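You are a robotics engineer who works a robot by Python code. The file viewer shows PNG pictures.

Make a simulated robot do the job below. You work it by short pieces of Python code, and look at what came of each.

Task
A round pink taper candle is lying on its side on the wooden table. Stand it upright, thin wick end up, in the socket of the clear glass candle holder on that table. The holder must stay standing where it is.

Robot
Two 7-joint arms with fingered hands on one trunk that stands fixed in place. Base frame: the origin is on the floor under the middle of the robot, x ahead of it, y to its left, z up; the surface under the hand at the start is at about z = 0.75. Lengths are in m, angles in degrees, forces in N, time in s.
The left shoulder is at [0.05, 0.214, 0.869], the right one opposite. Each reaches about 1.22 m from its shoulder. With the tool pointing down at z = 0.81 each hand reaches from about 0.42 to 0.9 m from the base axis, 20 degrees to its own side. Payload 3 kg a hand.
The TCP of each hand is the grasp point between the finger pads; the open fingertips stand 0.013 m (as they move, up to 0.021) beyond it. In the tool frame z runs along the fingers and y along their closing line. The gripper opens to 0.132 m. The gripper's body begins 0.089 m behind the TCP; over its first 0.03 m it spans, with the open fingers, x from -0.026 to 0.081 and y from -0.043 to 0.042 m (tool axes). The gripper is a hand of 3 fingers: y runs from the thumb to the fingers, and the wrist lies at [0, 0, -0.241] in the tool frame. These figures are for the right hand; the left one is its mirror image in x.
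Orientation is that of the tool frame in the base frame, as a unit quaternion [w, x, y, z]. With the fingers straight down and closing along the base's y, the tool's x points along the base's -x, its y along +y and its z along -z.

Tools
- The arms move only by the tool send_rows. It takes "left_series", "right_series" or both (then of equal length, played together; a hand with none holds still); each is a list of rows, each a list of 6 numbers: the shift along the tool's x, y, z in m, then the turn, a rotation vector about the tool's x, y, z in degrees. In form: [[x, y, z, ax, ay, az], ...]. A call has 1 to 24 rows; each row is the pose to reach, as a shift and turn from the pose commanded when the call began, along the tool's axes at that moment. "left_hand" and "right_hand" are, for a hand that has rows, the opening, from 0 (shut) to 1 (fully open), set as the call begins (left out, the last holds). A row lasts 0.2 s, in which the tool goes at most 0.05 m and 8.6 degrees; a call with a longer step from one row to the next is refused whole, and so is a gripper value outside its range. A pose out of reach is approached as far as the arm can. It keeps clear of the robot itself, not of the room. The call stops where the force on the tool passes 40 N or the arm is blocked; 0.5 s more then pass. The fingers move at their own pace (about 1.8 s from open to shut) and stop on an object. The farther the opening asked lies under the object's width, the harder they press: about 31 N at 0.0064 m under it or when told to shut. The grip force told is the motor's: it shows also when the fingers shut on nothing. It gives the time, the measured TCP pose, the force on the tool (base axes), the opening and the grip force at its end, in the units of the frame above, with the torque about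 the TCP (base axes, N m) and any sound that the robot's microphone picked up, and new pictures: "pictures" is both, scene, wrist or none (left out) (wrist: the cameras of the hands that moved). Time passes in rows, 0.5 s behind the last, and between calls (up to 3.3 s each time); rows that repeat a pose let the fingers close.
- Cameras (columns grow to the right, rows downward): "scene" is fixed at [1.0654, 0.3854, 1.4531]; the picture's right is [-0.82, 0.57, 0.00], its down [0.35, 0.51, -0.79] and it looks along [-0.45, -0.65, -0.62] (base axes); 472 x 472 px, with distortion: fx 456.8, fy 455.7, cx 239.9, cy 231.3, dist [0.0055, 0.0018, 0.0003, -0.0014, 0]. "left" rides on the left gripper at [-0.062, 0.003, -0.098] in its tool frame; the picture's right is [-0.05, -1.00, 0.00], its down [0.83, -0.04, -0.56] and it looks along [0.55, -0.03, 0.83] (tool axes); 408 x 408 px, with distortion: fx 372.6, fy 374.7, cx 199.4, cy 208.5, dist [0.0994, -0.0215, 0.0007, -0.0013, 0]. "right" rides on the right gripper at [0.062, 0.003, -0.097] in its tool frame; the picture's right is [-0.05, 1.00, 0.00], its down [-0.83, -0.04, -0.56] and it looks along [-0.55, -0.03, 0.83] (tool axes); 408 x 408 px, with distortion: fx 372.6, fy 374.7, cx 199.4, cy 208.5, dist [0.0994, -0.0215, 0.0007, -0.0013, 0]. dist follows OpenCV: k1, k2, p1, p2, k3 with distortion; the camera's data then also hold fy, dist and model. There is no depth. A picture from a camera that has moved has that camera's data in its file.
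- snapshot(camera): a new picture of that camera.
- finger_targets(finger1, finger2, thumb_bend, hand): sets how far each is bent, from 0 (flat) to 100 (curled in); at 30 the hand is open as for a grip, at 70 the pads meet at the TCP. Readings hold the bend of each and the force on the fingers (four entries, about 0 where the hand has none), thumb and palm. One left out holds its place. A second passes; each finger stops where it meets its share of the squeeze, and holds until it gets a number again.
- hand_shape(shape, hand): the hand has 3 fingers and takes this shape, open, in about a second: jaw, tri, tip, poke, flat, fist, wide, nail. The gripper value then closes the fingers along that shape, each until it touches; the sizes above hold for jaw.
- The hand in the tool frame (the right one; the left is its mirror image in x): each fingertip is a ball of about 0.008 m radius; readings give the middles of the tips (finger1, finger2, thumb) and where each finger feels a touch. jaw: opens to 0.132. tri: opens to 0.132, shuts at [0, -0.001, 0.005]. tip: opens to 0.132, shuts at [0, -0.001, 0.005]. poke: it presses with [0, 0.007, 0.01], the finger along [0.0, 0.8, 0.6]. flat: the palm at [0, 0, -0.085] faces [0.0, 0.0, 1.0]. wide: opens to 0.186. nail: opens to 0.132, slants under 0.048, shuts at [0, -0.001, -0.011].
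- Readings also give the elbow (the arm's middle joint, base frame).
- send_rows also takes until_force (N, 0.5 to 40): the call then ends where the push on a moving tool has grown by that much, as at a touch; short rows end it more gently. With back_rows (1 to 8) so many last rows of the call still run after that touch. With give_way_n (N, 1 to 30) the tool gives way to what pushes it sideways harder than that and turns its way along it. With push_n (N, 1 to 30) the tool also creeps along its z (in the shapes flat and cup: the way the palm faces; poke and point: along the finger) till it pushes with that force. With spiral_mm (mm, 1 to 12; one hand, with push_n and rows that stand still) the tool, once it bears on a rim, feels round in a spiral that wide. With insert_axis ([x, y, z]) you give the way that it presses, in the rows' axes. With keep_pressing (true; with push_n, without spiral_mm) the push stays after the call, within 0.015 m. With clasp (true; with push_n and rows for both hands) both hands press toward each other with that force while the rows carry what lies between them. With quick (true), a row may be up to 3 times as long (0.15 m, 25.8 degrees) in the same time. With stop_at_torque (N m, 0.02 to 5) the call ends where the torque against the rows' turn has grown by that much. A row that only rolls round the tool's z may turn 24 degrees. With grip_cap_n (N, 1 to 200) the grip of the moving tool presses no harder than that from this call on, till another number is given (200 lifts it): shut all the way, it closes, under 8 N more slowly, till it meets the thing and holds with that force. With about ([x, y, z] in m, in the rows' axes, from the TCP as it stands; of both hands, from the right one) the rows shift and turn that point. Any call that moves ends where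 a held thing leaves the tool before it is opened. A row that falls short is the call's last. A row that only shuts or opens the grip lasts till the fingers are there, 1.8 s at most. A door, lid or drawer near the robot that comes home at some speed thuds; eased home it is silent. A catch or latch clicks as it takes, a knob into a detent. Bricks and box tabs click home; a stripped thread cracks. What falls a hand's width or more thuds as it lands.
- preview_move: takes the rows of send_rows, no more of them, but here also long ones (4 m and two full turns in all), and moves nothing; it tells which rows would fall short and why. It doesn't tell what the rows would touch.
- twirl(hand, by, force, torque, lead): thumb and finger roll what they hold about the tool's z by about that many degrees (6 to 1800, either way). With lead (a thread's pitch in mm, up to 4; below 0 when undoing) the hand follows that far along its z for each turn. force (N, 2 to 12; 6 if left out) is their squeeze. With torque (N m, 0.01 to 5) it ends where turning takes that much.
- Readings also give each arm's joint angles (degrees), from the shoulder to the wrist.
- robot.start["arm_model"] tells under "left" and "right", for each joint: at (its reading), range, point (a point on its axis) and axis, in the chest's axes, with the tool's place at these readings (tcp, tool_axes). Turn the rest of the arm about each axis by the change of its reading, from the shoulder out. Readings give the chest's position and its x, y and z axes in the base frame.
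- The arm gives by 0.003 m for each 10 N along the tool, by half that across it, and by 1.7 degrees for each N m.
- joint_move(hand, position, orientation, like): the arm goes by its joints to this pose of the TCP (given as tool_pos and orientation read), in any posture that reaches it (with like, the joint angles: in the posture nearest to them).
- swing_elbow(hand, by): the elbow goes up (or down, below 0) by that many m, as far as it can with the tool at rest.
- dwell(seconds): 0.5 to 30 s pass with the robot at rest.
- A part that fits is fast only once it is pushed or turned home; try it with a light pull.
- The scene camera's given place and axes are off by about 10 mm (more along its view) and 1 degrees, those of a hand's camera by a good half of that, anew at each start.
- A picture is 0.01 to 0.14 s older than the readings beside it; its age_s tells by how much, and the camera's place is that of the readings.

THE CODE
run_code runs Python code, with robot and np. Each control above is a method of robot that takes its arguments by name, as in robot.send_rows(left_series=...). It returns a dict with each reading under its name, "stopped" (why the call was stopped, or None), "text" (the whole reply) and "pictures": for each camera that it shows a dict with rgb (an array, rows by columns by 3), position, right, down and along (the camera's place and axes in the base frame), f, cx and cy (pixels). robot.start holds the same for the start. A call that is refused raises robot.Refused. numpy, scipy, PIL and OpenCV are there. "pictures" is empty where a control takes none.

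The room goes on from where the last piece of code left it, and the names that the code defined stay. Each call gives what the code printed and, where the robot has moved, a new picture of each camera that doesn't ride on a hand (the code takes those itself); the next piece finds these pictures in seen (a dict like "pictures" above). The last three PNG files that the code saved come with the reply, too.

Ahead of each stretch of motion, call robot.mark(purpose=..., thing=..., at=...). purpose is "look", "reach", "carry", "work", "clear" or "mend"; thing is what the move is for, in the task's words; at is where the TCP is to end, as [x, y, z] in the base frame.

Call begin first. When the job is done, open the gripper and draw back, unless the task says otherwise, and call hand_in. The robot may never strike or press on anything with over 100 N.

Request:
begin()

```text
The code runs in /workdir/runs/start0.
clock: 0.0
left_tool_pos: [0.6067, 0.172, 1.0169]
left_orientation: [0.0, 0.098, 0.995, 0.0]
left_contact_force: [0.4, 0.7, 0.0]
left_moment: [0.0, -0.02, -0.01]
left_opening: 0.132
left_finger_force: 0.1
left_shape: jaw
left_bend: [30.0, 30.0, 30.0]
left_finger forces: [0.0, 0.0, 0.0, 0.0, 0.1, 0.1]
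left_fingertips: [[-0.0117, 0.0741, 0.0053], [0.0114, 0.074, 0.0049], [0.0001, -0.075, 0.004]]
left_joint angles: [-0.3, 8.4, -3.3, 19.1, 6.1, 26.0, 80.5]
left_elbow: [0.3761, 0.1832, 1.4002]
right_tool_pos: [0.5382, -0.3289, 1.0255]
right_orientation: [0.0, 0.099, 0.995, 0.0]
right_contact_force: [0.4, 0.5, 0.1]
right_moment: [0.0, 0.0, -0.02]
right_opening: 0.1317
right_finger_force: 0.0
right_shape: jaw
right_bend: [30.0, 30.0, 30.0]
right_finger forces: [0.0, 0.0, 0.0, 0.1, 0.1, 0.1]
right_fingertips: [[0.0122, 0.074, 0.0048], [-0.012, 0.0738, 0.0054], [-0.0002, -0.0747, 0.0035]]
right_joint angles: [16.5, 5.5, -2.9, 22.4, 5.8, 24.7, -95.1]
right_elbow: [0.3225, -0.2645, 1.4234]
chest position: [0.0005, 0.0002, 0.9531]
chest axes: [[1.0, 0.0, 0.0], [0.0, 1.0, 0.0], [0.0, 0.0, 1.0]]
at 0 s; pictures: scene
```

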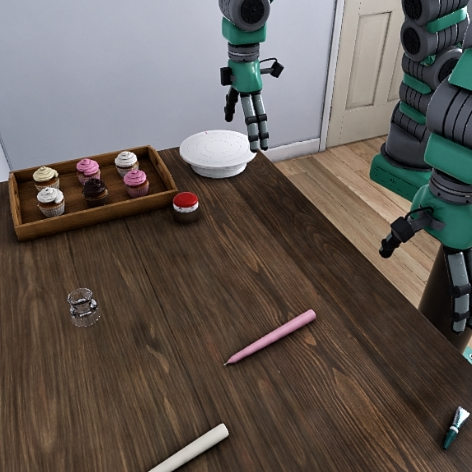

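```python
import numpy as np, cv2
from PIL import Image
print(robot.start.keys())
print(robot.start['arm_model'])
pics={}
for c in ['scene','left','right']:
    r=robot.snapshot(camera=c)
    p=r['pictures'][c]
    pics[c]=p
    print(c,{k:v for k,v in p.items() if k!='rgb'})
    Image.fromarray(p['rgb']).resize((p['rgb'].shape[1]*2,p['rgb'].shape[0]*2),Image.LANCZOS).save(f'{c}0.png')
```

```text
dict_keys(['stopped', 'text', 'clock', 'left_tool_pos', 'left_orientation', 'left_contact_force', 'left_moment', 'left_opening', 'left_finger_force', 'left_shape', 'left_bend', 'left_finger forces', 'left_fingertips', 'left_joint angles', 'left_elbow', 'right_tool_pos', 'right_orientation', 'right_contact_force', 'right_moment', 'right_opening', 'right_finger_force', 'right_shape', 'right_bend', 'right_finger forces', 'right_fingertips', 'right_joint angles', 'right_elbow', 'chest position', 'chest axes', 'pictures', 'arm_model'])
{'left': {'at': [-0.29, 8.43, -3.3, 19.14, 6.1, 26.03, 80.51], 'range': [[-141.0, 141.0], [-24.0, 37.0], [-36.0, 36.0], [-17.0, 37.0], [-164.0, 164.0], [-39.0, 39.0], [-172.0, 172.0]], 'point': [[0.05, 0.2138, -0.085], [0.0831, 0.2136, 0.1474], [0.1477, 0.2089, 0.2843], [0.3753, 0.1793, 0.4488], [0.4494, 0.1769, 0.4331], [0.6063, 0.1718, 0.3049], [0.6063, 0.1718, 0.2449]], 'axis': [[0.0, 0.0, 1.0], [0.015, 3.0, 0.0], [-1.8082, 0.0091, 0.8546], [0.2162, 3.9725, 0.4154], [-0.9779, 0.0316, 0.2065], [0.097, 2.9984, -0.0001], [0.0003, 0.0, 1.0]], 'slides': [False, False, False, False, False, False, False], 'tcp': [0.6062, 0.1718, 0.0636], 'tool_axes': [[-0.9805, 0.1967, 0.0003], [0.1967, 0.9805, -0.0001], [-0.0003, 0.0, -1.0]]}, 'right': {'at': [16.47, 5.51, -2.93, 22.35, 5.84, 24.69, -95.06], 'range': [[-141.0, 141.0], [-24.0, 37.0], [-36.0, 36.0], [-17.0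, 37.0], [-164.0, 164.0], [-39.0, 39.0], [-172.0, 172.0]], 'point': [[0.05, -0.2137, -0.085], [0.0709, -0.2199, 0.1498], [0.1133, -0.2284, 0.2949], [0.3218, -0.2657, 0.4703], [0.3917, -0.2862, 0.4494], [0.5375, -0.3292, 0.3133], [0.5375, -0.3292, 0.2533]], 'axis': [[0.0, 0.0, -1.0], [0.8505, 2.8769, 0.0], [1.8386, -0.5435, -0.5692], [1.0166, 3.8488, -0.3913], [0.9223, -0.2716, -0.2749], [0.8473, 2.8778, -0.0001], [-0.0002, 0.0, -1.0]], 'slides': [False, False, False, False, False, False, False], 'tcp': [0.5375, -0.3292, 0.0719], 'tool_axes': [[-0.9805, 0.1967, 0.0002], [0.1967, 0.9805, 0.0], [-0.0002, 0.0, -1.0]]}}
scene {'position': array([1.0654, 0.3854, 1.4531]), 'right': array([-0.8204,  0.5718,  0.    ]), 'down': array([ 0.3533,  0.507 , -0.7862]), 'along': array([-0.4495, -0.645 , -0.618 ]), 'f': 456.8, 'cx': 239.9, 'cy': 231.3, 'fy': 455.7, 'dist': array([ 0.0055,  0.0018,  0.0003, -0.0014,  0.    ]), 'model': 'radial', 'age_s': 0.092}
left {'position': array([0.6681, 0.1639, 1.1155]), 'right': array([-1.458e-01, -9.894e-01, -4.000e-04]), 'down': array([-0.8226,  0.1209,  0.5556]), 'along': array([-0.5496,  0.0813, -0.8315]), 'f': 372.6, 'cx': 199.4, 'cy': 208.5, 'fy': 374.7, 'dist': array([ 0.0994, -0.0215,  0.0007, -0.0013,  0.    ]), 'model': 'radial', 'age_s': 0.023}
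right {'position': array([ 0.4765, -0.3134,  1.1226]), 'right': array([2.47e-01, 9.69e-01, 4.00e-04]), 'down': array([ 0.8061, -0.2057,  0.5548]), 'along': array([ 0.5378, -0.1367, -0.8319]), 'f': 372.6, 'cx': 199.4, 'cy': 208.5, 'fy': 374.7, 'dist': array([ 0.0994, -0.0215,  0.0007, -0.0013,  0.    ]), 'model': 'radial', 'age_s': 0.044}
at 0 s; pictures: scene0.png, left0.png, right0.png
```

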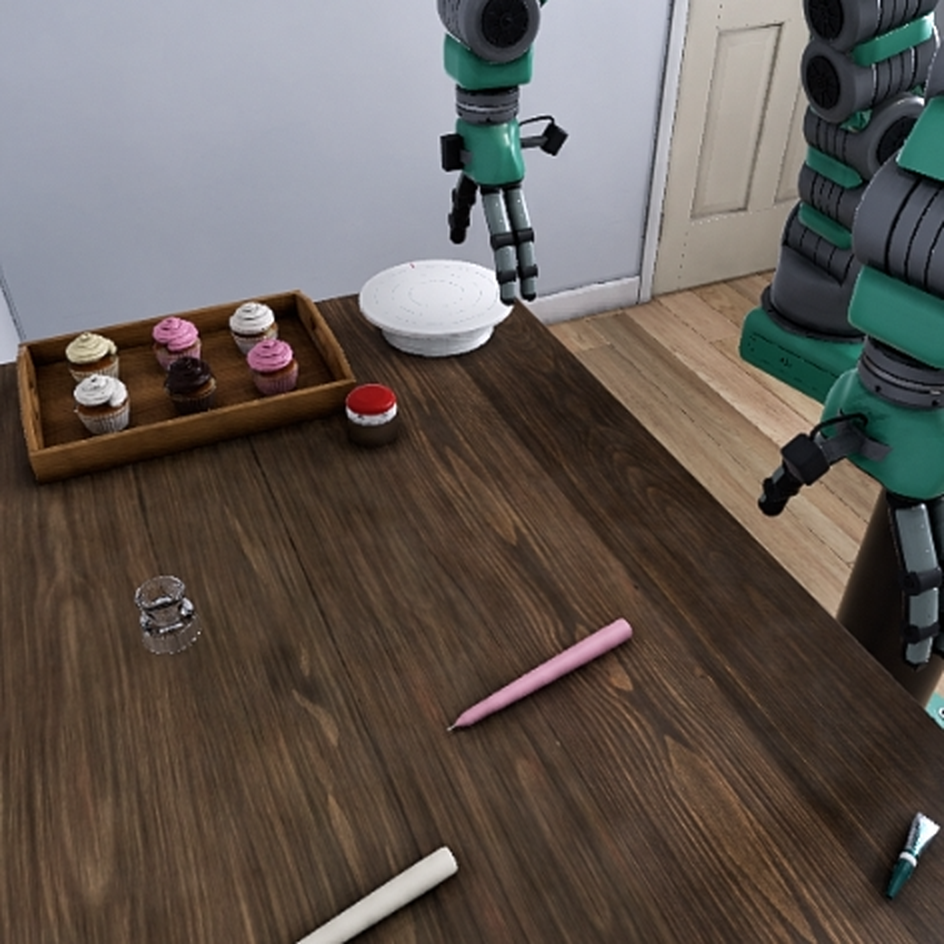

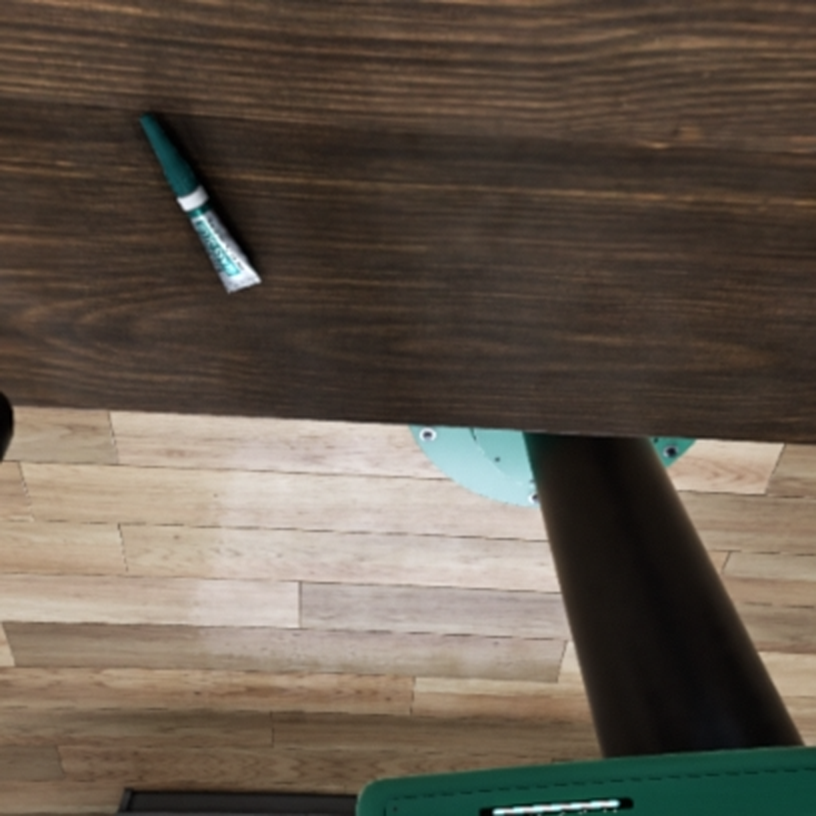

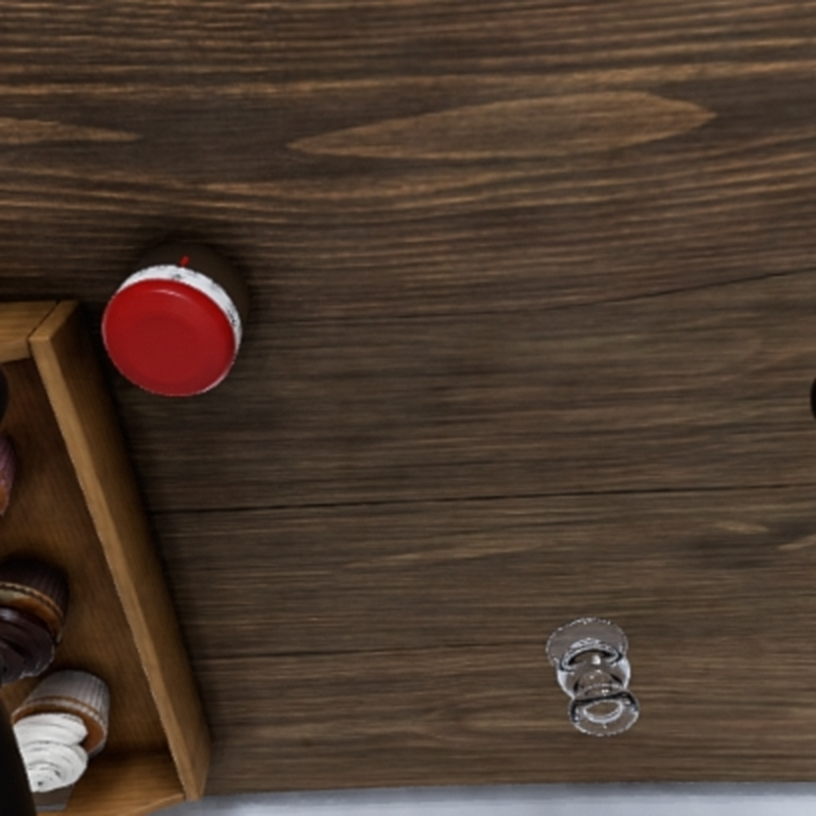

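```python
from scipy.spatial.transform import Rotation as Rot
def ray(p,u,v):
    K=np.array([[p['f'],0,p['cx']],[0,p['fy'],p['cy']],[0,0,1]])
    x,y=cv2.undistortPoints(np.array([[[u,v]]],float),K,np.array(p['dist'],float))[0,0]
    d=x*np.array(p['right'])+y*np.array(p['down'])+np.array(p['along'])
    return d/np.linalg.norm(d)
def onz(p,u,v,z):
    d=ray(p,u,v); o=np.array(p['position']); return o+d*(z-o[2])/d[2]
def proj(p,P):
    P=np.atleast_2d(P)-np.array(p['position'])
    c=np.stack([P@p['right'],P@p['down'],P@p['along']],1)
    K=np.array([[p['f'],0,p['cx']],[0,p['fy'],p['cy']],[0,0,1]])
    return cv2.projectPoints(c,np.zeros(3),np.zeros(3),K,np.array(p['dist'],float))[0][:,0]
def tri(obs):
    A=np.zeros((3,3));b=np.zeros(3)
    for p,u,v in obs:
        d=ray(p,u,v);M=np.eye(3)-np.outer(d,d);A+=M;b+=M@p['position']
    X=np.linalg.solve(A,b)
    return X,[proj(p,X)[0]-[u,v] for p,u,v in obs]
def crop(p,u0,v0,u1,v1,s,name,gamma=1.0,grid=10,pts=None):
    im=p['rgb'][v0:v1,u0:u1].astype(float)/255
    im=(im**gamma*255).astype(np.uint8)
    im=cv2.resize(im,None,fx=s,fy=s,interpolation=cv2.INTER_CUBIC)
    im=np.ascontiguousarray(im)
    for u in range((u0//grid+1)*grid,u1,grid):
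        x=int((u-u0+0.5)*s); cv2.line(im,(x,0),(x,8),(255,255,0),1); cv2.putText(im,str(u),(x-12,20),0,0.38,(255,255,0),1)
    for v in range((v0//grid+1)*grid,v1,grid):
        y=int((v-v0+0.5)*s); cv2.line(im,(0,y),(8,y),(255,255,0),1); cv2.putText(im,str(v),(10,y+4),0,0.38,(255,255,0),1)
    if pts is not None:
        for u,v in pts: cv2.circle(im,(int((u-u0+.5)*s),int((v-v0+.5)*s)),1,(0,255,0),-1)
    Image.fromarray(im).save(name)
crop(pics['scene'],55,275,115,335,14,'a.png',0.7)
crop(pics['right'],260,300,335,375,12,'b.png',0.7)
crop(pics['scene'],210,295,330,380,8,'c.png',0.8)
```

```text
at 0 s; pictures: a.png, b.png, c.png
```

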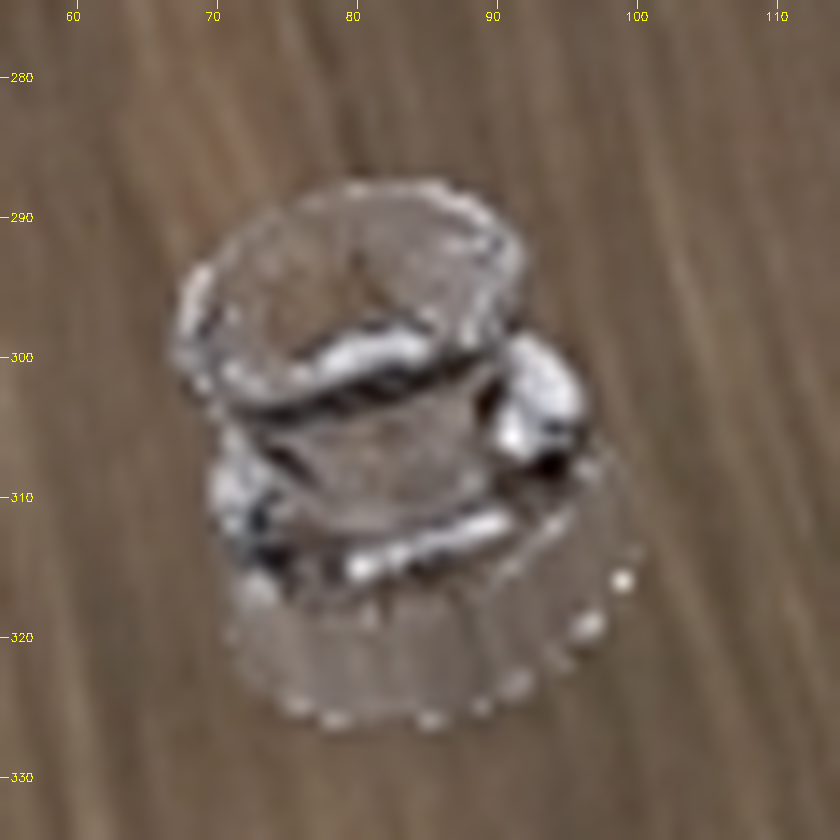

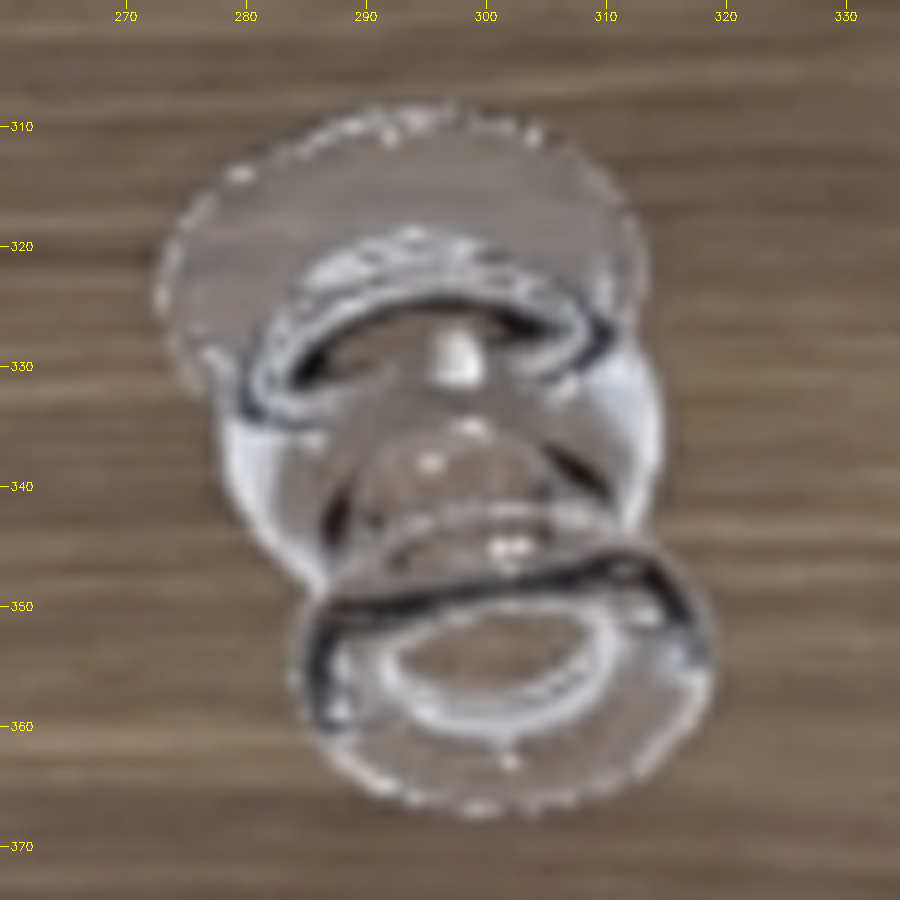

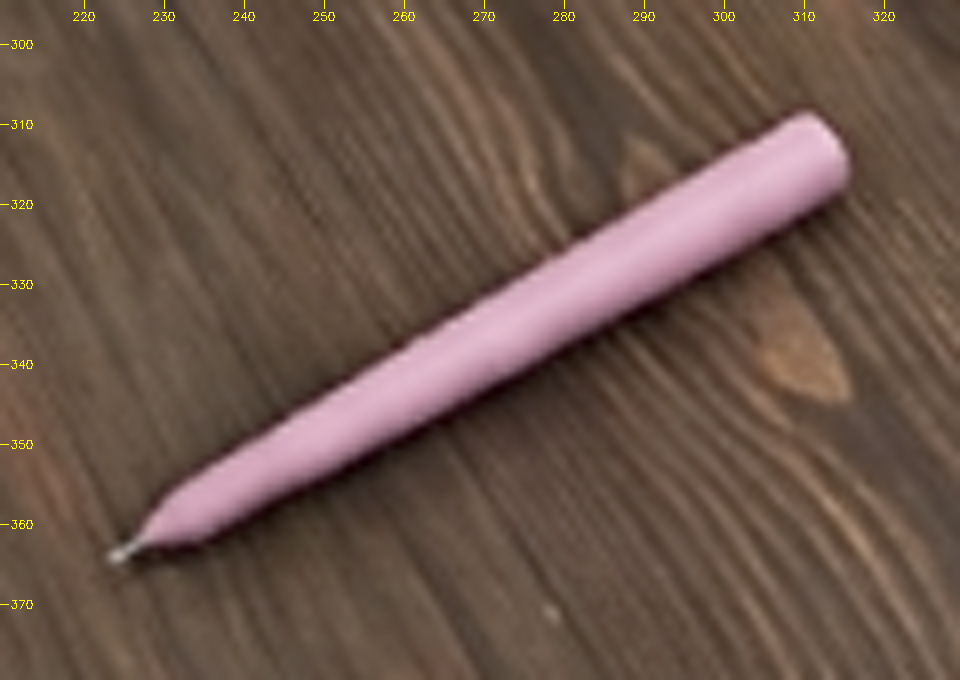

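```python
S,Rr,L=pics['scene'],pics['right'],pics['left']
print('top',tri([(S,79.5,296),(Rr,301.3,354.5)]))
print('base',tri([(S,85.8,315),(Rr,293,323)]))
print('red top',tri([(S,185.5,199.5),(Rr,84.5,168.5)]))
print('glue tip',tri([(S,445,447),(L,72.5,58)]))
print('glue end',tri([(S,464,408),(L,122,143)]))
for z in [0.75,0.76]:
    print(z,onz(S,312.8,313,z),onz(S,227.5,362,z),onz(S,223.5,364.3,z))
print(onz(S,85.8,315,.75),onz(Rr,293,323,.75))
a=onz(S,310.5,308.5,.761);b=onz(S,316,317.5,.761);print(np.linalg.norm(a-b))
```

```text
top (array([ 0.96201282, -0.2953855 ,  0.80045205]), [array([3.56751242, 2.81913959]), array([-2.84824355,  5.86591645])])
base (array([ 0.96155414, -0.29481458,  0.74704229]), [array([3.19595599, 2.27689877]), array([-2.47015216,  4.67795081])])
red top (array([ 0.62349811, -0.47430641,  0.79496916]), [array([3.5486864 , 2.49284272]), array([-5.92291974,  9.42178721])])
glue tip (array([0.61006696, 0.28327451, 0.76424446]), [array([1.74810443, 0.01046005]), array([ 1.39731338, -2.54348742])])
glue end (array([0.52871301, 0.26145563, 0.76523401]), [array([ 2.0657141 , -0.34546408]), array([ 1.38461265, -2.94694864])])
0.75 [ 0.58629354 -0.04335652  0.75      ] [ 0.79352492 -0.04409808  0.75      ] [ 0.80222071 -0.04412718  0.75      ]
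0.76 [ 0.59310774 -0.03725843  0.76      ] [ 0.79739173 -0.03798944  0.76      ] [ 0.80596384 -0.03801813  0.76      ]
[ 0.96513308 -0.30145551  0.75      ] [ 0.94833007 -0.29013229  0.75      ]
0.02503187866093876
at 0 s; pictures: none, as the robot has not moved
```

```python
from scipy.spatial.transform import Slerp
def q2R(q): return Rot.from_quat([q[1],q[2],q[3],q[0]])
def Raxes(x,z):
    x=np.array(x,float);z=np.array(z,float);z/=np.linalg.norm(z);x-=z*(x@z);x/=np.linalg.norm(x)
    return Rot.from_matrix(np.stack([x,np.cross(z,x),z],1))
cmd={'p':np.array(robot.start['left_tool_pos']),'R':q2R(robot.start['left_orientation'])}
def rows_for(poses,p0=None,R0=None):
    p0=cmd['p'] if p0 is None else p0; R0=cmd['R'] if R0 is None else R0
    return [list(map(float,np.r_[R0.inv().apply(p-p0),(R0.inv()*R).as_rotvec(degrees=True)])) for p,R in poses]
Rg=Raxes([-1,0,0],[0,0,-1])
def Rfin(psi,pitch=0):
    a=np.radians(psi); return Raxes([0,0,-1],[np.cos(a),np.sin(a),0])
for psi in [-15,-30,-45]:
    poses=[(np.array([0.68,-0.04,0.87]),Rg),(np.array([0.68,-0.04,0.77]),Rg),(np.array([0.68,-0.04,0.87]),Rg),(np.array([0.955,-0.295,0.93]),Rfin(psi)),(np.array([0.955,-0.295,0.86]),Rfin(psi))]
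    r=robot.preview_move(left_series=rows_for(poses))
    print(psi,r['text'])
print({k:v for k,v in r.items() if k!='text'})
```

```text
-15 left hand would fall short: row 4, 5 (row 4: joint 2, 7 at its end (1 is at the shoulder); short by 0.009 m and 3.0 degrees; another posture of the arm reaches the last pose)
left fingertips at the last pose, as now bent (base frame): [[0.978, -0.226, 0.872], [0.978, -0.226, 0.848], [0.938, -0.369, 0.86]]
-30 every row is in reach
left fingertips at the last pose, as now bent (base frame): [[0.995, -0.234, 0.872], [0.995, -0.234, 0.848], [0.92, -0.363, 0.86]]
-45 every row is in reach
left fingertips at the last pose, as now bent (base frame): [[1.01, -0.247, 0.872], [1.01, -0.247, 0.848], [0.903, -0.352, 0.86]]
{'stopped': None, 'every row is in reach': '', 'left fingertips at the last pose, as now bent (base frame)': [[1.01, -0.247, 0.872], [1.01, -0.247, 0.848], [0.903, -0.352, 0.86]], 'pictures': {}}
at 0 s; pictures: scene
```

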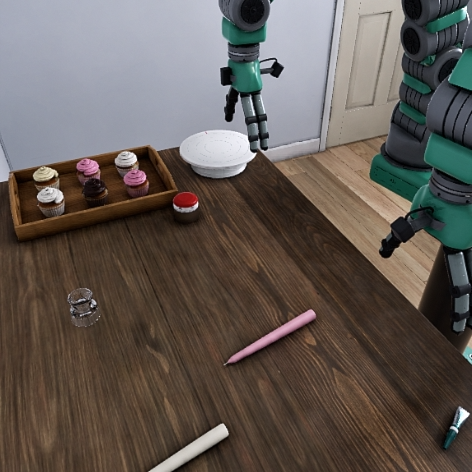

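```python
AM=robot.start['arm_model']['left']; chest=np.array(robot.start['chest position'])
def fk(q):
    R=Rot.identity(); t=np.zeros(3); pts=[]
    for i in range(7):
        ax=np.array(AM['axis'][i]); pt=np.array(AM['point'][i])
        pts.append(R.apply(pt)+t+chest)
        Ri=Rot.from_rotvec(ax*np.radians(q[i]-AM['at'][i]))
        t=R.apply(pt-Ri.apply(pt))+t; R=R*Ri
    return R.apply(AM['tcp'])+t+chest, R*Rot.from_matrix(np.array(AM['tool_axes']).T), np.array(pts)
from scipy.optimize import least_squares
rng=np.array(AM['range']); mult=np.linalg.norm(AM['axis'],axis=1)
def ik(p,R,q0,w=0.002):
    def f(q):
        pp,RR,_=fk(q); return np.r_[(pp-p)*10,(RR*R.inv()).as_rotvec()*2,w*np.radians((q-q0)*mult)*10]
    s=least_squares(f,np.clip(q0,rng[:,0]+.01,rng[:,1]-.01),bounds=(rng[:,0],rng[:,1])); pp,RR,_=fk(s.x)
    return s.x,np.linalg.norm(pp-p)
q=np.array(AM['at'])
for name,(p,R) in [('grasp',(np.array([0.68,-0.04,0.77]),Rg))]:
    qg,e=ik(p,R,q); print(name,qg.round(1),e, fk(qg)[2].round(3))
for psi in [-25,-30,-35,-45]:
    q=qg.copy()
    sl=Slerp([0,1],Rot.concatenate([Rg,Rfin(psi)]))
    print(psi)
    for s in np.linspace(0,1,11):
        p=np.array([0.68,-0.04,0.86])*(1-s)+s*np.array([0.955,-0.295,0.92])
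        q,e=ik(p,sl(s),q); print('  ',q.round(1),round(e,4))
    print(fk(q)[2].round(3))
```

```text
grasp [-16.5  21.   -4.    9.9   3.7  25.7 112.9] 3.266231304303296e-05 [[ 0.05   0.214  0.868]
 [ 0.082  0.205  1.1  ]
 [ 0.21   0.162  1.169]
 [ 0.469  0.049  1.159]
 [ 0.537  0.02   1.142]
 [ 0.68  -0.04   1.011]
 [ 0.68  -0.04   0.951]]
-25
   [-16.8  18.   -3.8  10.6   4.5  27.8 112.5] 0.0
   [-17.6  17.8  -4.7  10.8   3.8  24.7 112.8] 0.0
   [-18.2  17.8  -5.6  10.9   2.7  21.6 113.6] 0.0
   [-18.7  18.1  -6.7  10.7   0.7  18.6 115.1] 0.0
   [-19.   18.8  -7.7  10.1  -2.8  15.8 117.8] 0.0
   [-19.6  19.9  -8.5   9.1  -8.8  13.4 121.9] 0.0
   [-21.   21.6  -8.4   7.2 -17.4  11.6 126.7] 0.0
   [-24.6  24.7  -5.9   2.9 -22.8  11.4 124.2] 0.0
   [-29.7  27.1  -1.7  -0.3 -20.    9.5 115.1] 0.0203
   [-30.1  27.6  -0.6  -0.5 -14.2   6.5 106.8] 0.0521
   [-29.8  27.8   0.3  -0.3  -2.4   4.1  92.5] 0.0877
[[ 0.05   0.214  0.868]
 [ 0.079  0.198  1.1  ]
 [ 0.208  0.119  1.118]
 [ 0.436 -0.009  1.012]
 [ 0.501 -0.045  1.023]
 [ 0.67  -0.135  0.956]
 [ 0.723 -0.164  0.952]]
-30
   [-16.8  18.   -3.8  10.6   4.5  27.8 112.5] 0.0
   [-17.5  17.8  -4.6  10.9   4.2  24.6 112.1] 0.0
   [-18.   17.8  -5.4  11.    3.6  21.5 112. ] 0.0
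   [-18.4  18.1  -6.3  10.9   2.4  18.3 112.3] 0.0
   [-18.6  18.7  -7.1  10.4   0.2  15.4 113.3] 0.0
   [-19.   19.8  -7.8   9.3  -3.8  12.8 115.3] 0.0
   [-20.2  21.4  -7.6   7.5  -9.9  10.7 117.6] 0.0
   [-22.6  24.2  -5.7   3.6 -13.6  10.2 114.8] 0.0
   [-28.1  27.1  -1.1  -0.3  -7.6   9.1 102.4] 0.0183
   [-28.1  27.5  -0.6  -0.3  -2.6   6.   95. ] 0.0512
   [-27.8  27.8  -0.8  -0.3   0.3   4.   89.9] 0.0875
[[ 0.05   0.214  0.868]
 [ 0.08   0.199  1.1  ]
 [ 0.211  0.125  1.118]
 [ 0.439 -0.004  1.013]
 [ 0.504 -0.041  1.023]
 [ 0.671 -0.135  0.956]
 [ 0.723 -0.164  0.951]]
-35
   [-16.8  18.   -3.8  10.6   4.5  27.8 112.5] 0.0
   [-17.4  17.8  -4.5  10.9   4.6  24.6 111.4] 0.0
   [-17.8  17.7  -5.2  11.1   4.5  21.3 110.3] 0.0
   [-18.1  18.   -5.9  11.    4.2  18.1 109.3] 0.0
   [-18.2  18.6  -6.5  10.5   3.3  15.1 108.6] 0.0
   [-18.3  19.7  -7.    9.5   1.7  12.3 108. ] 0.0
   [-18.8  21.3  -6.9   7.6  -0.8  10.3 106.9] 0.0
   [-20.2  24.1  -5.5   3.7  -1.5   9.8 102.1] 0.0
   [-26.1  27.1  -0.5  -0.3   5.9   9.   88.7] 0.0181
   [-25.8  27.6  -0.9  -0.4   8.6   6.2  83.8] 0.0515
   [-25.8  27.8  -1.9  -0.4   3.2   4.1  87.1] 0.0878
[[ 0.05   0.214  0.868]
 [ 0.08   0.2    1.1  ]
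 [ 0.214  0.13   1.118]
 [ 0.442  0.002  1.012]
 [ 0.507 -0.036  1.023]
 [ 0.671 -0.134  0.956]
 [ 0.723 -0.165  0.952]]
-45
   [-16.8  18.   -3.8  10.6   4.5  27.8 112.5] 0.0
   [-17.2  17.7  -4.3  11.    5.3  24.5 109.9] 0.0
   [-17.5  17.7  -4.7  11.2   6.3  21.2 106.9] 0.0
   [-17.6  18.   -5.   11.1   7.7  17.9 103.3] 0.0
   [-17.4  18.6  -5.2  10.7   9.9  14.8  98.7] 0.0
   [-16.6  19.8  -5.5   9.6  13.4  12.2  92.5] 0.0
   [-14.8  21.6  -6.3   7.3  18.2  10.5  85.4] 0.0
   [-17.   25.   -3.8   2.4  21.4  11.2  77.1] 0.0
   [-23.2  27.3   1.   -0.2  30.1  10.   63.9] 0.0231
   [-23.2  27.9   0.5  -0.6  33.7   7.9  58.2] 0.0563
   [-23.   28.1  -1.2  -1.1  26.4   6.2  63.4] 0.0903
[[ 0.05   0.214  0.868]
 [ 0.081  0.201  1.1  ]
 [ 0.218  0.138  1.116]
 [ 0.453  0.026  1.006]
 [ 0.52  -0.006  1.019]
 [ 0.675 -0.126  0.968]
 [ 0.725 -0.159  0.961]]
at 0 s; pictures: none, as the robot has not moved
```

```python
def path(p0,R0,p1,R1,n):
    sl=Slerp([0,1],Rot.concatenate([R0,R1])); return [(p0+(p1-p0)*s,sl(s)) for s in np.linspace(0,1,n+1)[1:]]
G=np.array([0.68,-0.04,0.77]);H=np.array([0.955,-0.295,0.86]);up=np.array([0,0,1.])
for ext in [0,0.02,0.04,0.06,0.09]:
    d=np.array([np.cos(np.radians(-30)),np.sin(np.radians(-30)),0])*ext
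    poses=[(G+.1*up,Rg),(G,Rg),(G+.1*up,Rg)]+path(G+.1*up,Rg,H+d+.06*up,Rfin(-30),12)+[(H+d,Rfin(-30))]
    print('L',ext,robot.preview_move(left_series=rows_for(poses))['text'].split('\n')[0])
pR=np.array(robot.start['right_tool_pos']);RR0=q2R(robot.start['right_orientation'])
RgR=Raxes([1,0,0],[0,0,-1])
def RfinR(psi):
    a=np.radians(psi); return Raxes([0,0,1],[np.cos(a),np.sin(a),0])
for psi in [0,-10]:
  for ext in [0,0.05,0.1,0.15]:
    d=np.array([1,0,0])*ext
    poses=path(pR,RR0,G+.1*up,RgR,6)+[(G,RgR),(G+.1*up,RgR)]+path(G+.1*up,RgR,H+d+.06*up,RfinR(psi),12)+[(H+d,RfinR(psi))]
    print('R',psi,ext,robot.preview_move(right_series=rows_for(poses,pR,RR0))['text'].split('\n')[0])
```

```text
L 0 every row is in reach
L 0.02 every row is in reach
L 0.04 every row is in reach
L 0.06 left hand would fall short: row 15, 16 (row 15: the arm can't take that pose from this posture; short by 0.006 m and 1.0 degrees; no clear posture reaches the last pose from here)
L 0.09 left hand would fall short: row 15, 16 (row 15: the arm can't take that pose from this posture; short by 0.037 m and 7.0 degrees; no clear posture reaches the last pose from here)
R 0 0 every row is in reach
R 0 0.05 every row is in reach
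R 0 0.1 every row is in reach
R 0 0.15 every row is in reach
R -10 0 every row is in reach
R -10 0.05 every row is in reach
R -10 0.1 every row is in reach
R -10 0.15 right hand would fall short: row 20, 21 (row 20: joint 2, 7 at its end (1 is at the shoulder); short by 0.007 m and 2.0 degrees; another posture of the arm reaches the last pose)
at 0 s; pictures: scene
```

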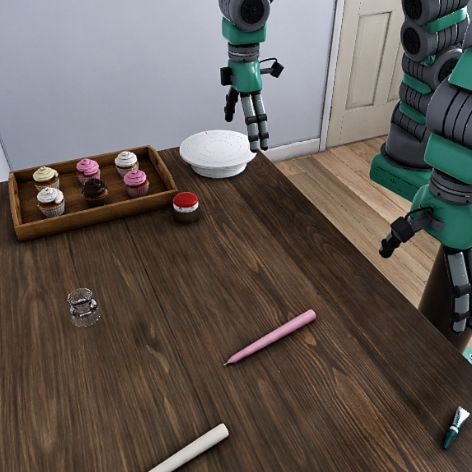

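```python
def ease(n):
    t=np.linspace(0,1,n+1)[1:]; return 0.35*t+0.65*(0.5-0.5*np.cos(np.pi*t))
def epath(p1,R1,n):
    sl=Slerp([0,1],Rot.concatenate([cmd['R'],R1])); return [(cmd['p']+(np.array(p1)-cmd['p'])*s,sl(s)) for s in ease(n)]
def go(poses,**kw):
    r=robot.send_rows(left_series=rows_for(poses),**kw)
    if r['stopped'] is None:
        cmd['p'],cmd['R']=np.array(poses[-1][0]),poses[-1][1]
    else:
        cmd['p'],cmd['R']=np.array(r['left_tool_pos']),q2R(r['left_orientation'])
    print('\n'.join(l for l in r['text'].split('\n') if not l.startswith(('right_','chest'))))
    return r
def save(p,name,s=2):
    Image.fromarray(p['rgb']).resize((p['rgb'].shape[1]*s,p['rgb'].shape[0]*s),Image.LANCZOS).save(name)
robot.mark(purpose='reach',thing='pink taper candle',at=[0.668,-0.038,0.87])
r1=go(epath([0.668,-0.038,0.87],Rg,8),left_hand=0.36,pictures='both')
L1=r1['pictures']['left'];S1=r1['pictures']['scene']
save(L1,'a.png');save(S1,'b.png')
```

```text
clock: 2.1
left_tool_pos: [0.6678, -0.0382, 0.8694]
left_orientation: [0.0, 0.003, 1.0, 0.002]
left_contact_force: [0.0, 0.5, -1.1]
left_moment: [-0.02, 0.03, 0.01]
left_opening: 0.0469
left_finger_force: 0.1
left_shape: jaw
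left_bend: [57.0, 57.0, 55.0]
left_finger forces: [0.0, 0.1, 0.1, 0.0, 0.1, 0.1]
left_fingertips: [[-0.012, 0.0299, 0.0055], [0.0123, 0.0294, 0.0054], [-0.0007, -0.0338, 0.0047]]
left_joint angles: [-7.8, 16.0, -11.5, 14.7, 15.8, 23.9, 109.8]
left_elbow: [0.4602, 0.035, 1.2762]
left joints allow a turn about the tool's z of: [280.0, -60.0]
at 2 s; pictures: scene, a.png, b.png
```

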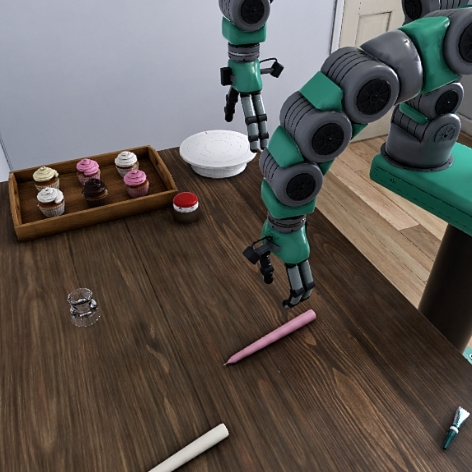

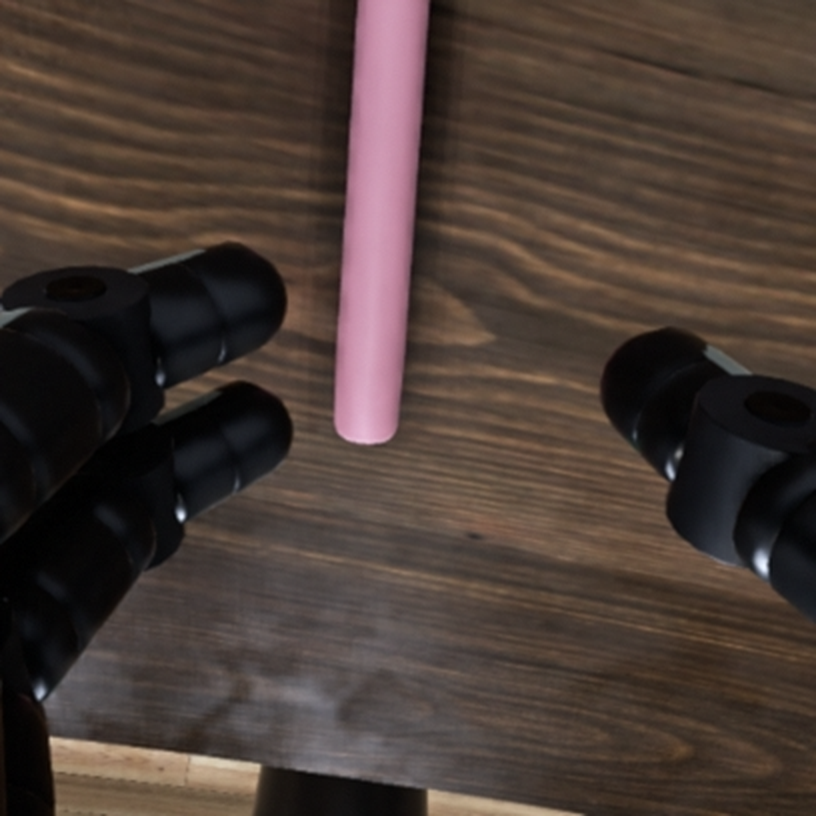

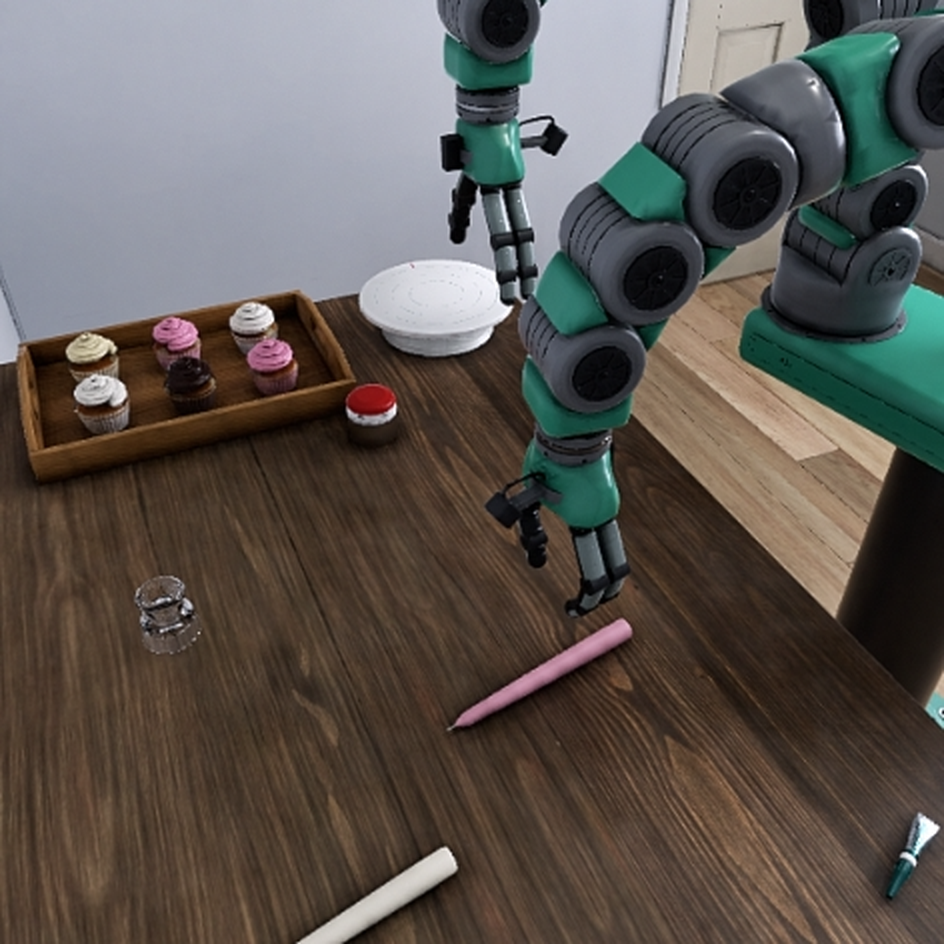

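```python
def tips(r,h='left'):
    return np.array(r[h+'_tool_pos'])+q2R(r[h+'_orientation']).apply(np.array(r[h+'_fingertips']))
print(L1['position'],proj(L1,tips(r1)), proj(S1,tips(r1)), proj(S1,tips(r1,'right')))
def pinkness(p):
    im=p['rgb'].astype(float); return im[...,2]+im[...,0]-im[...,1]
def edges(p,v,u0,u1,thr=None):
    a=pinkness(p)[v-1:v+2,u0:u1].mean(0); m=a.argmax()
    i=m
    hi=np.median(a[a>a.max()*0.7])
    t=thr or 0.5*(hi*0.85+np.percentile(a,10))
    while i>0 and a[i]>t:i-=1
    j=m
    while j<len(a)-1 and a[j]>t:j+=1
    return u0+i+(t-a[i])/(a[i+1]-a[i]), u0+j-(t-a[j])/(a[j-1]-a[j])
for v in [5,40,80,120,160,200]:
    a,b=edges(L1,v,155,230)
    A,B=onz(L1,a,v,0.76),onz(L1,b,v,0.76)
    print(v,round(a,1),round(b,1),((A+B)/2).round(4),np.linalg.norm(A-B).round(4))
print('base',tri([(S1,312.8,313),(L1,183,213)]))
crop(L1,60,100,360,260,3,'a.png',0.6,20,proj(L1,tips(r1)))
crop(S1,250,250,330,330,10,'b.png',0.6,10,proj(S1,tips(r1)))
crop(S1,210,90,290,170,10,'c.png',0.6,10,proj(S1,tips(r1,'right')))
```

```text
[ 0.7289 -0.0358  0.9671] [[100.9600642  148.9342281 ]
 [109.51416619 216.24518974]
 [304.92555543 192.21486169]] [[292.43931027 304.63805533]
 [302.94309419 298.59789081]
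 [274.94280411 280.56746368]] [[272.2014895  146.91846621]
 [261.25820268 149.428983  ]
 [237.21005664 118.57596134]]
5 178.3 213.5 [ 0.7077 -0.0345  0.76  ] 0.017
40 176.1 210.9 [ 0.6926 -0.0339  0.76  ] 0.0176
80 173.9 208.3 [ 0.6733 -0.0333  0.76  ] 0.0186
120 171.3 205.3 [ 0.6512 -0.0324  0.76  ] 0.0196
160 168.7 202.4 [ 0.6259 -0.0314  0.76  ] 0.0207
200 166.8 199.0 [ 0.5969 -0.0304  0.76  ] 0.0212
base (array([ 0.59801452, -0.0309241 ,  0.77192672]), [array([ 0.88854624, -0.98023853]), array([ 0.08191689, -4.25171372])])
at 2 s; pictures: a.png, b.png, c.png
```

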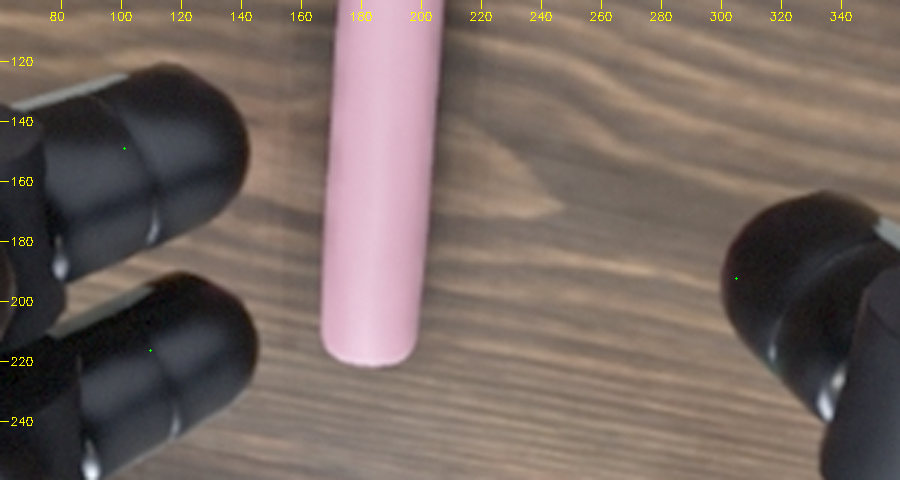

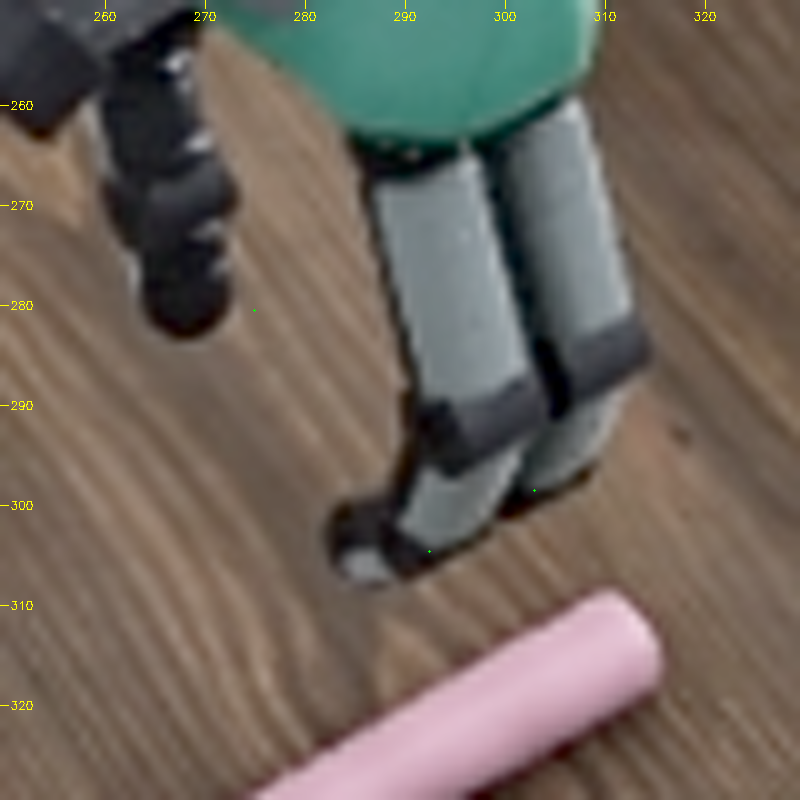

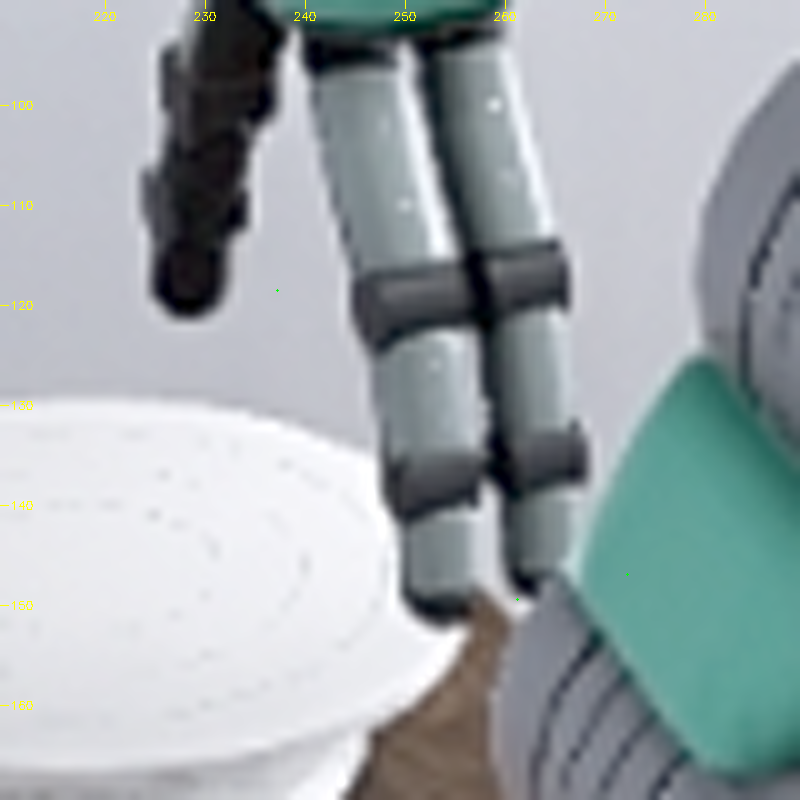

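```python
from scipy import ndimage as ndi
# fit tip balls in hand picture
g=L1['rgb'].astype(float); red=g[...,0]
def fitball(img,c,a0,a1,r0=28):
    pts=[]
    for a in np.radians(np.linspace(a0,a1,25)):
        rs=np.arange(r0-9,r0+9,0.25); val=ndi.map_coordinates(ndi.gaussian_filter(img,0.7),[c[1]+rs*np.sin(a),c[0]+rs*np.cos(a)],order=1)
        k=np.argmax(np.gradient(val)); pts.append([c[0]+rs[k]*np.cos(a),c[1]+rs[k]*np.sin(a)])
    return np.array(pts)
chroma=g[...,0]-g[...,2]*0.8
balls=[fitball(chroma,(114,149),-90,65),fitball(chroma,(119.5,216),-90,60,26),fitball(chroma,(327,192),145,280,27)]
for b in balls:
    s=least_squares(lambda x:np.hypot(b[:,0]-x[0],b[:,1]-x[1])-x[2],[*b.mean(0),27],loss='soft_l1',f_scale=.5);print(s.x,np.abs(s.fun).mean())
crop(L1,60,100,360,260,3,'a.png',0.6,20,np.vstack(balls))
def ortho(p,x0,x1,y0,y1,res,z=0.75):
    xs=np.arange(x0,x1,res);ys=np.arange(y0,y1,res)
    X,Y=np.meshgrid(xs,ys,indexing='ij');P=np.stack([X.ravel(),Y.ravel(),np.full(X.size,z)],1)
    uv=projf(p,P).reshape(len(xs),len(ys),2).astype(np.float32)
    return cv2.remap(p['rgb'],uv[...,0],uv[...,1],cv2.INTER_CUBIC)
def projf(p,P):
    P=np.atleast_2d(P)-np.array(p['position'])
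    z=P@p['along'];x=P@p['right']/z;y=P@p['down']/z;k1,k2,p1,p2,_=p['dist'];r2=x*x+y*y;k=1+k1*r2+k2*r2*r2
    uv=np.stack([(x*k+2*p1*x*y+p2*(r2+2*x*x))*p['f']+p['cx'],(y*k+p1*(r2+2*y*y)+2*p2*x*y)*p['fy']+p['cy']],1)
    uv[(z<=0)|(r2>1.2)]=-100
    return uv
Image.fromarray(np.vstack([ortho(p,0.4,1.05,-0.6,0.4,0.001) for p in [S,]])).save('b.png')
Image.fromarray(np.maximum(np.maximum(ortho(L1,0.4,1.05,-0.6,0.4,0.001),ortho(Rr,0.4,1.05,-0.6,0.4,0.001)),ortho(L,0.4,1.05,-0.6,0.4,0.001))).save('c.png')
```

```text
[113.97433834 149.84219675  28.4073215 ] 0.4333108678524505
[121.10653335 215.51082492  24.25974014] 0.2579541814514731
[330.3786089  195.22011388  30.27017698] 0.24271616276763922
at 2 s; pictures: a.png, b.png, c.png
```

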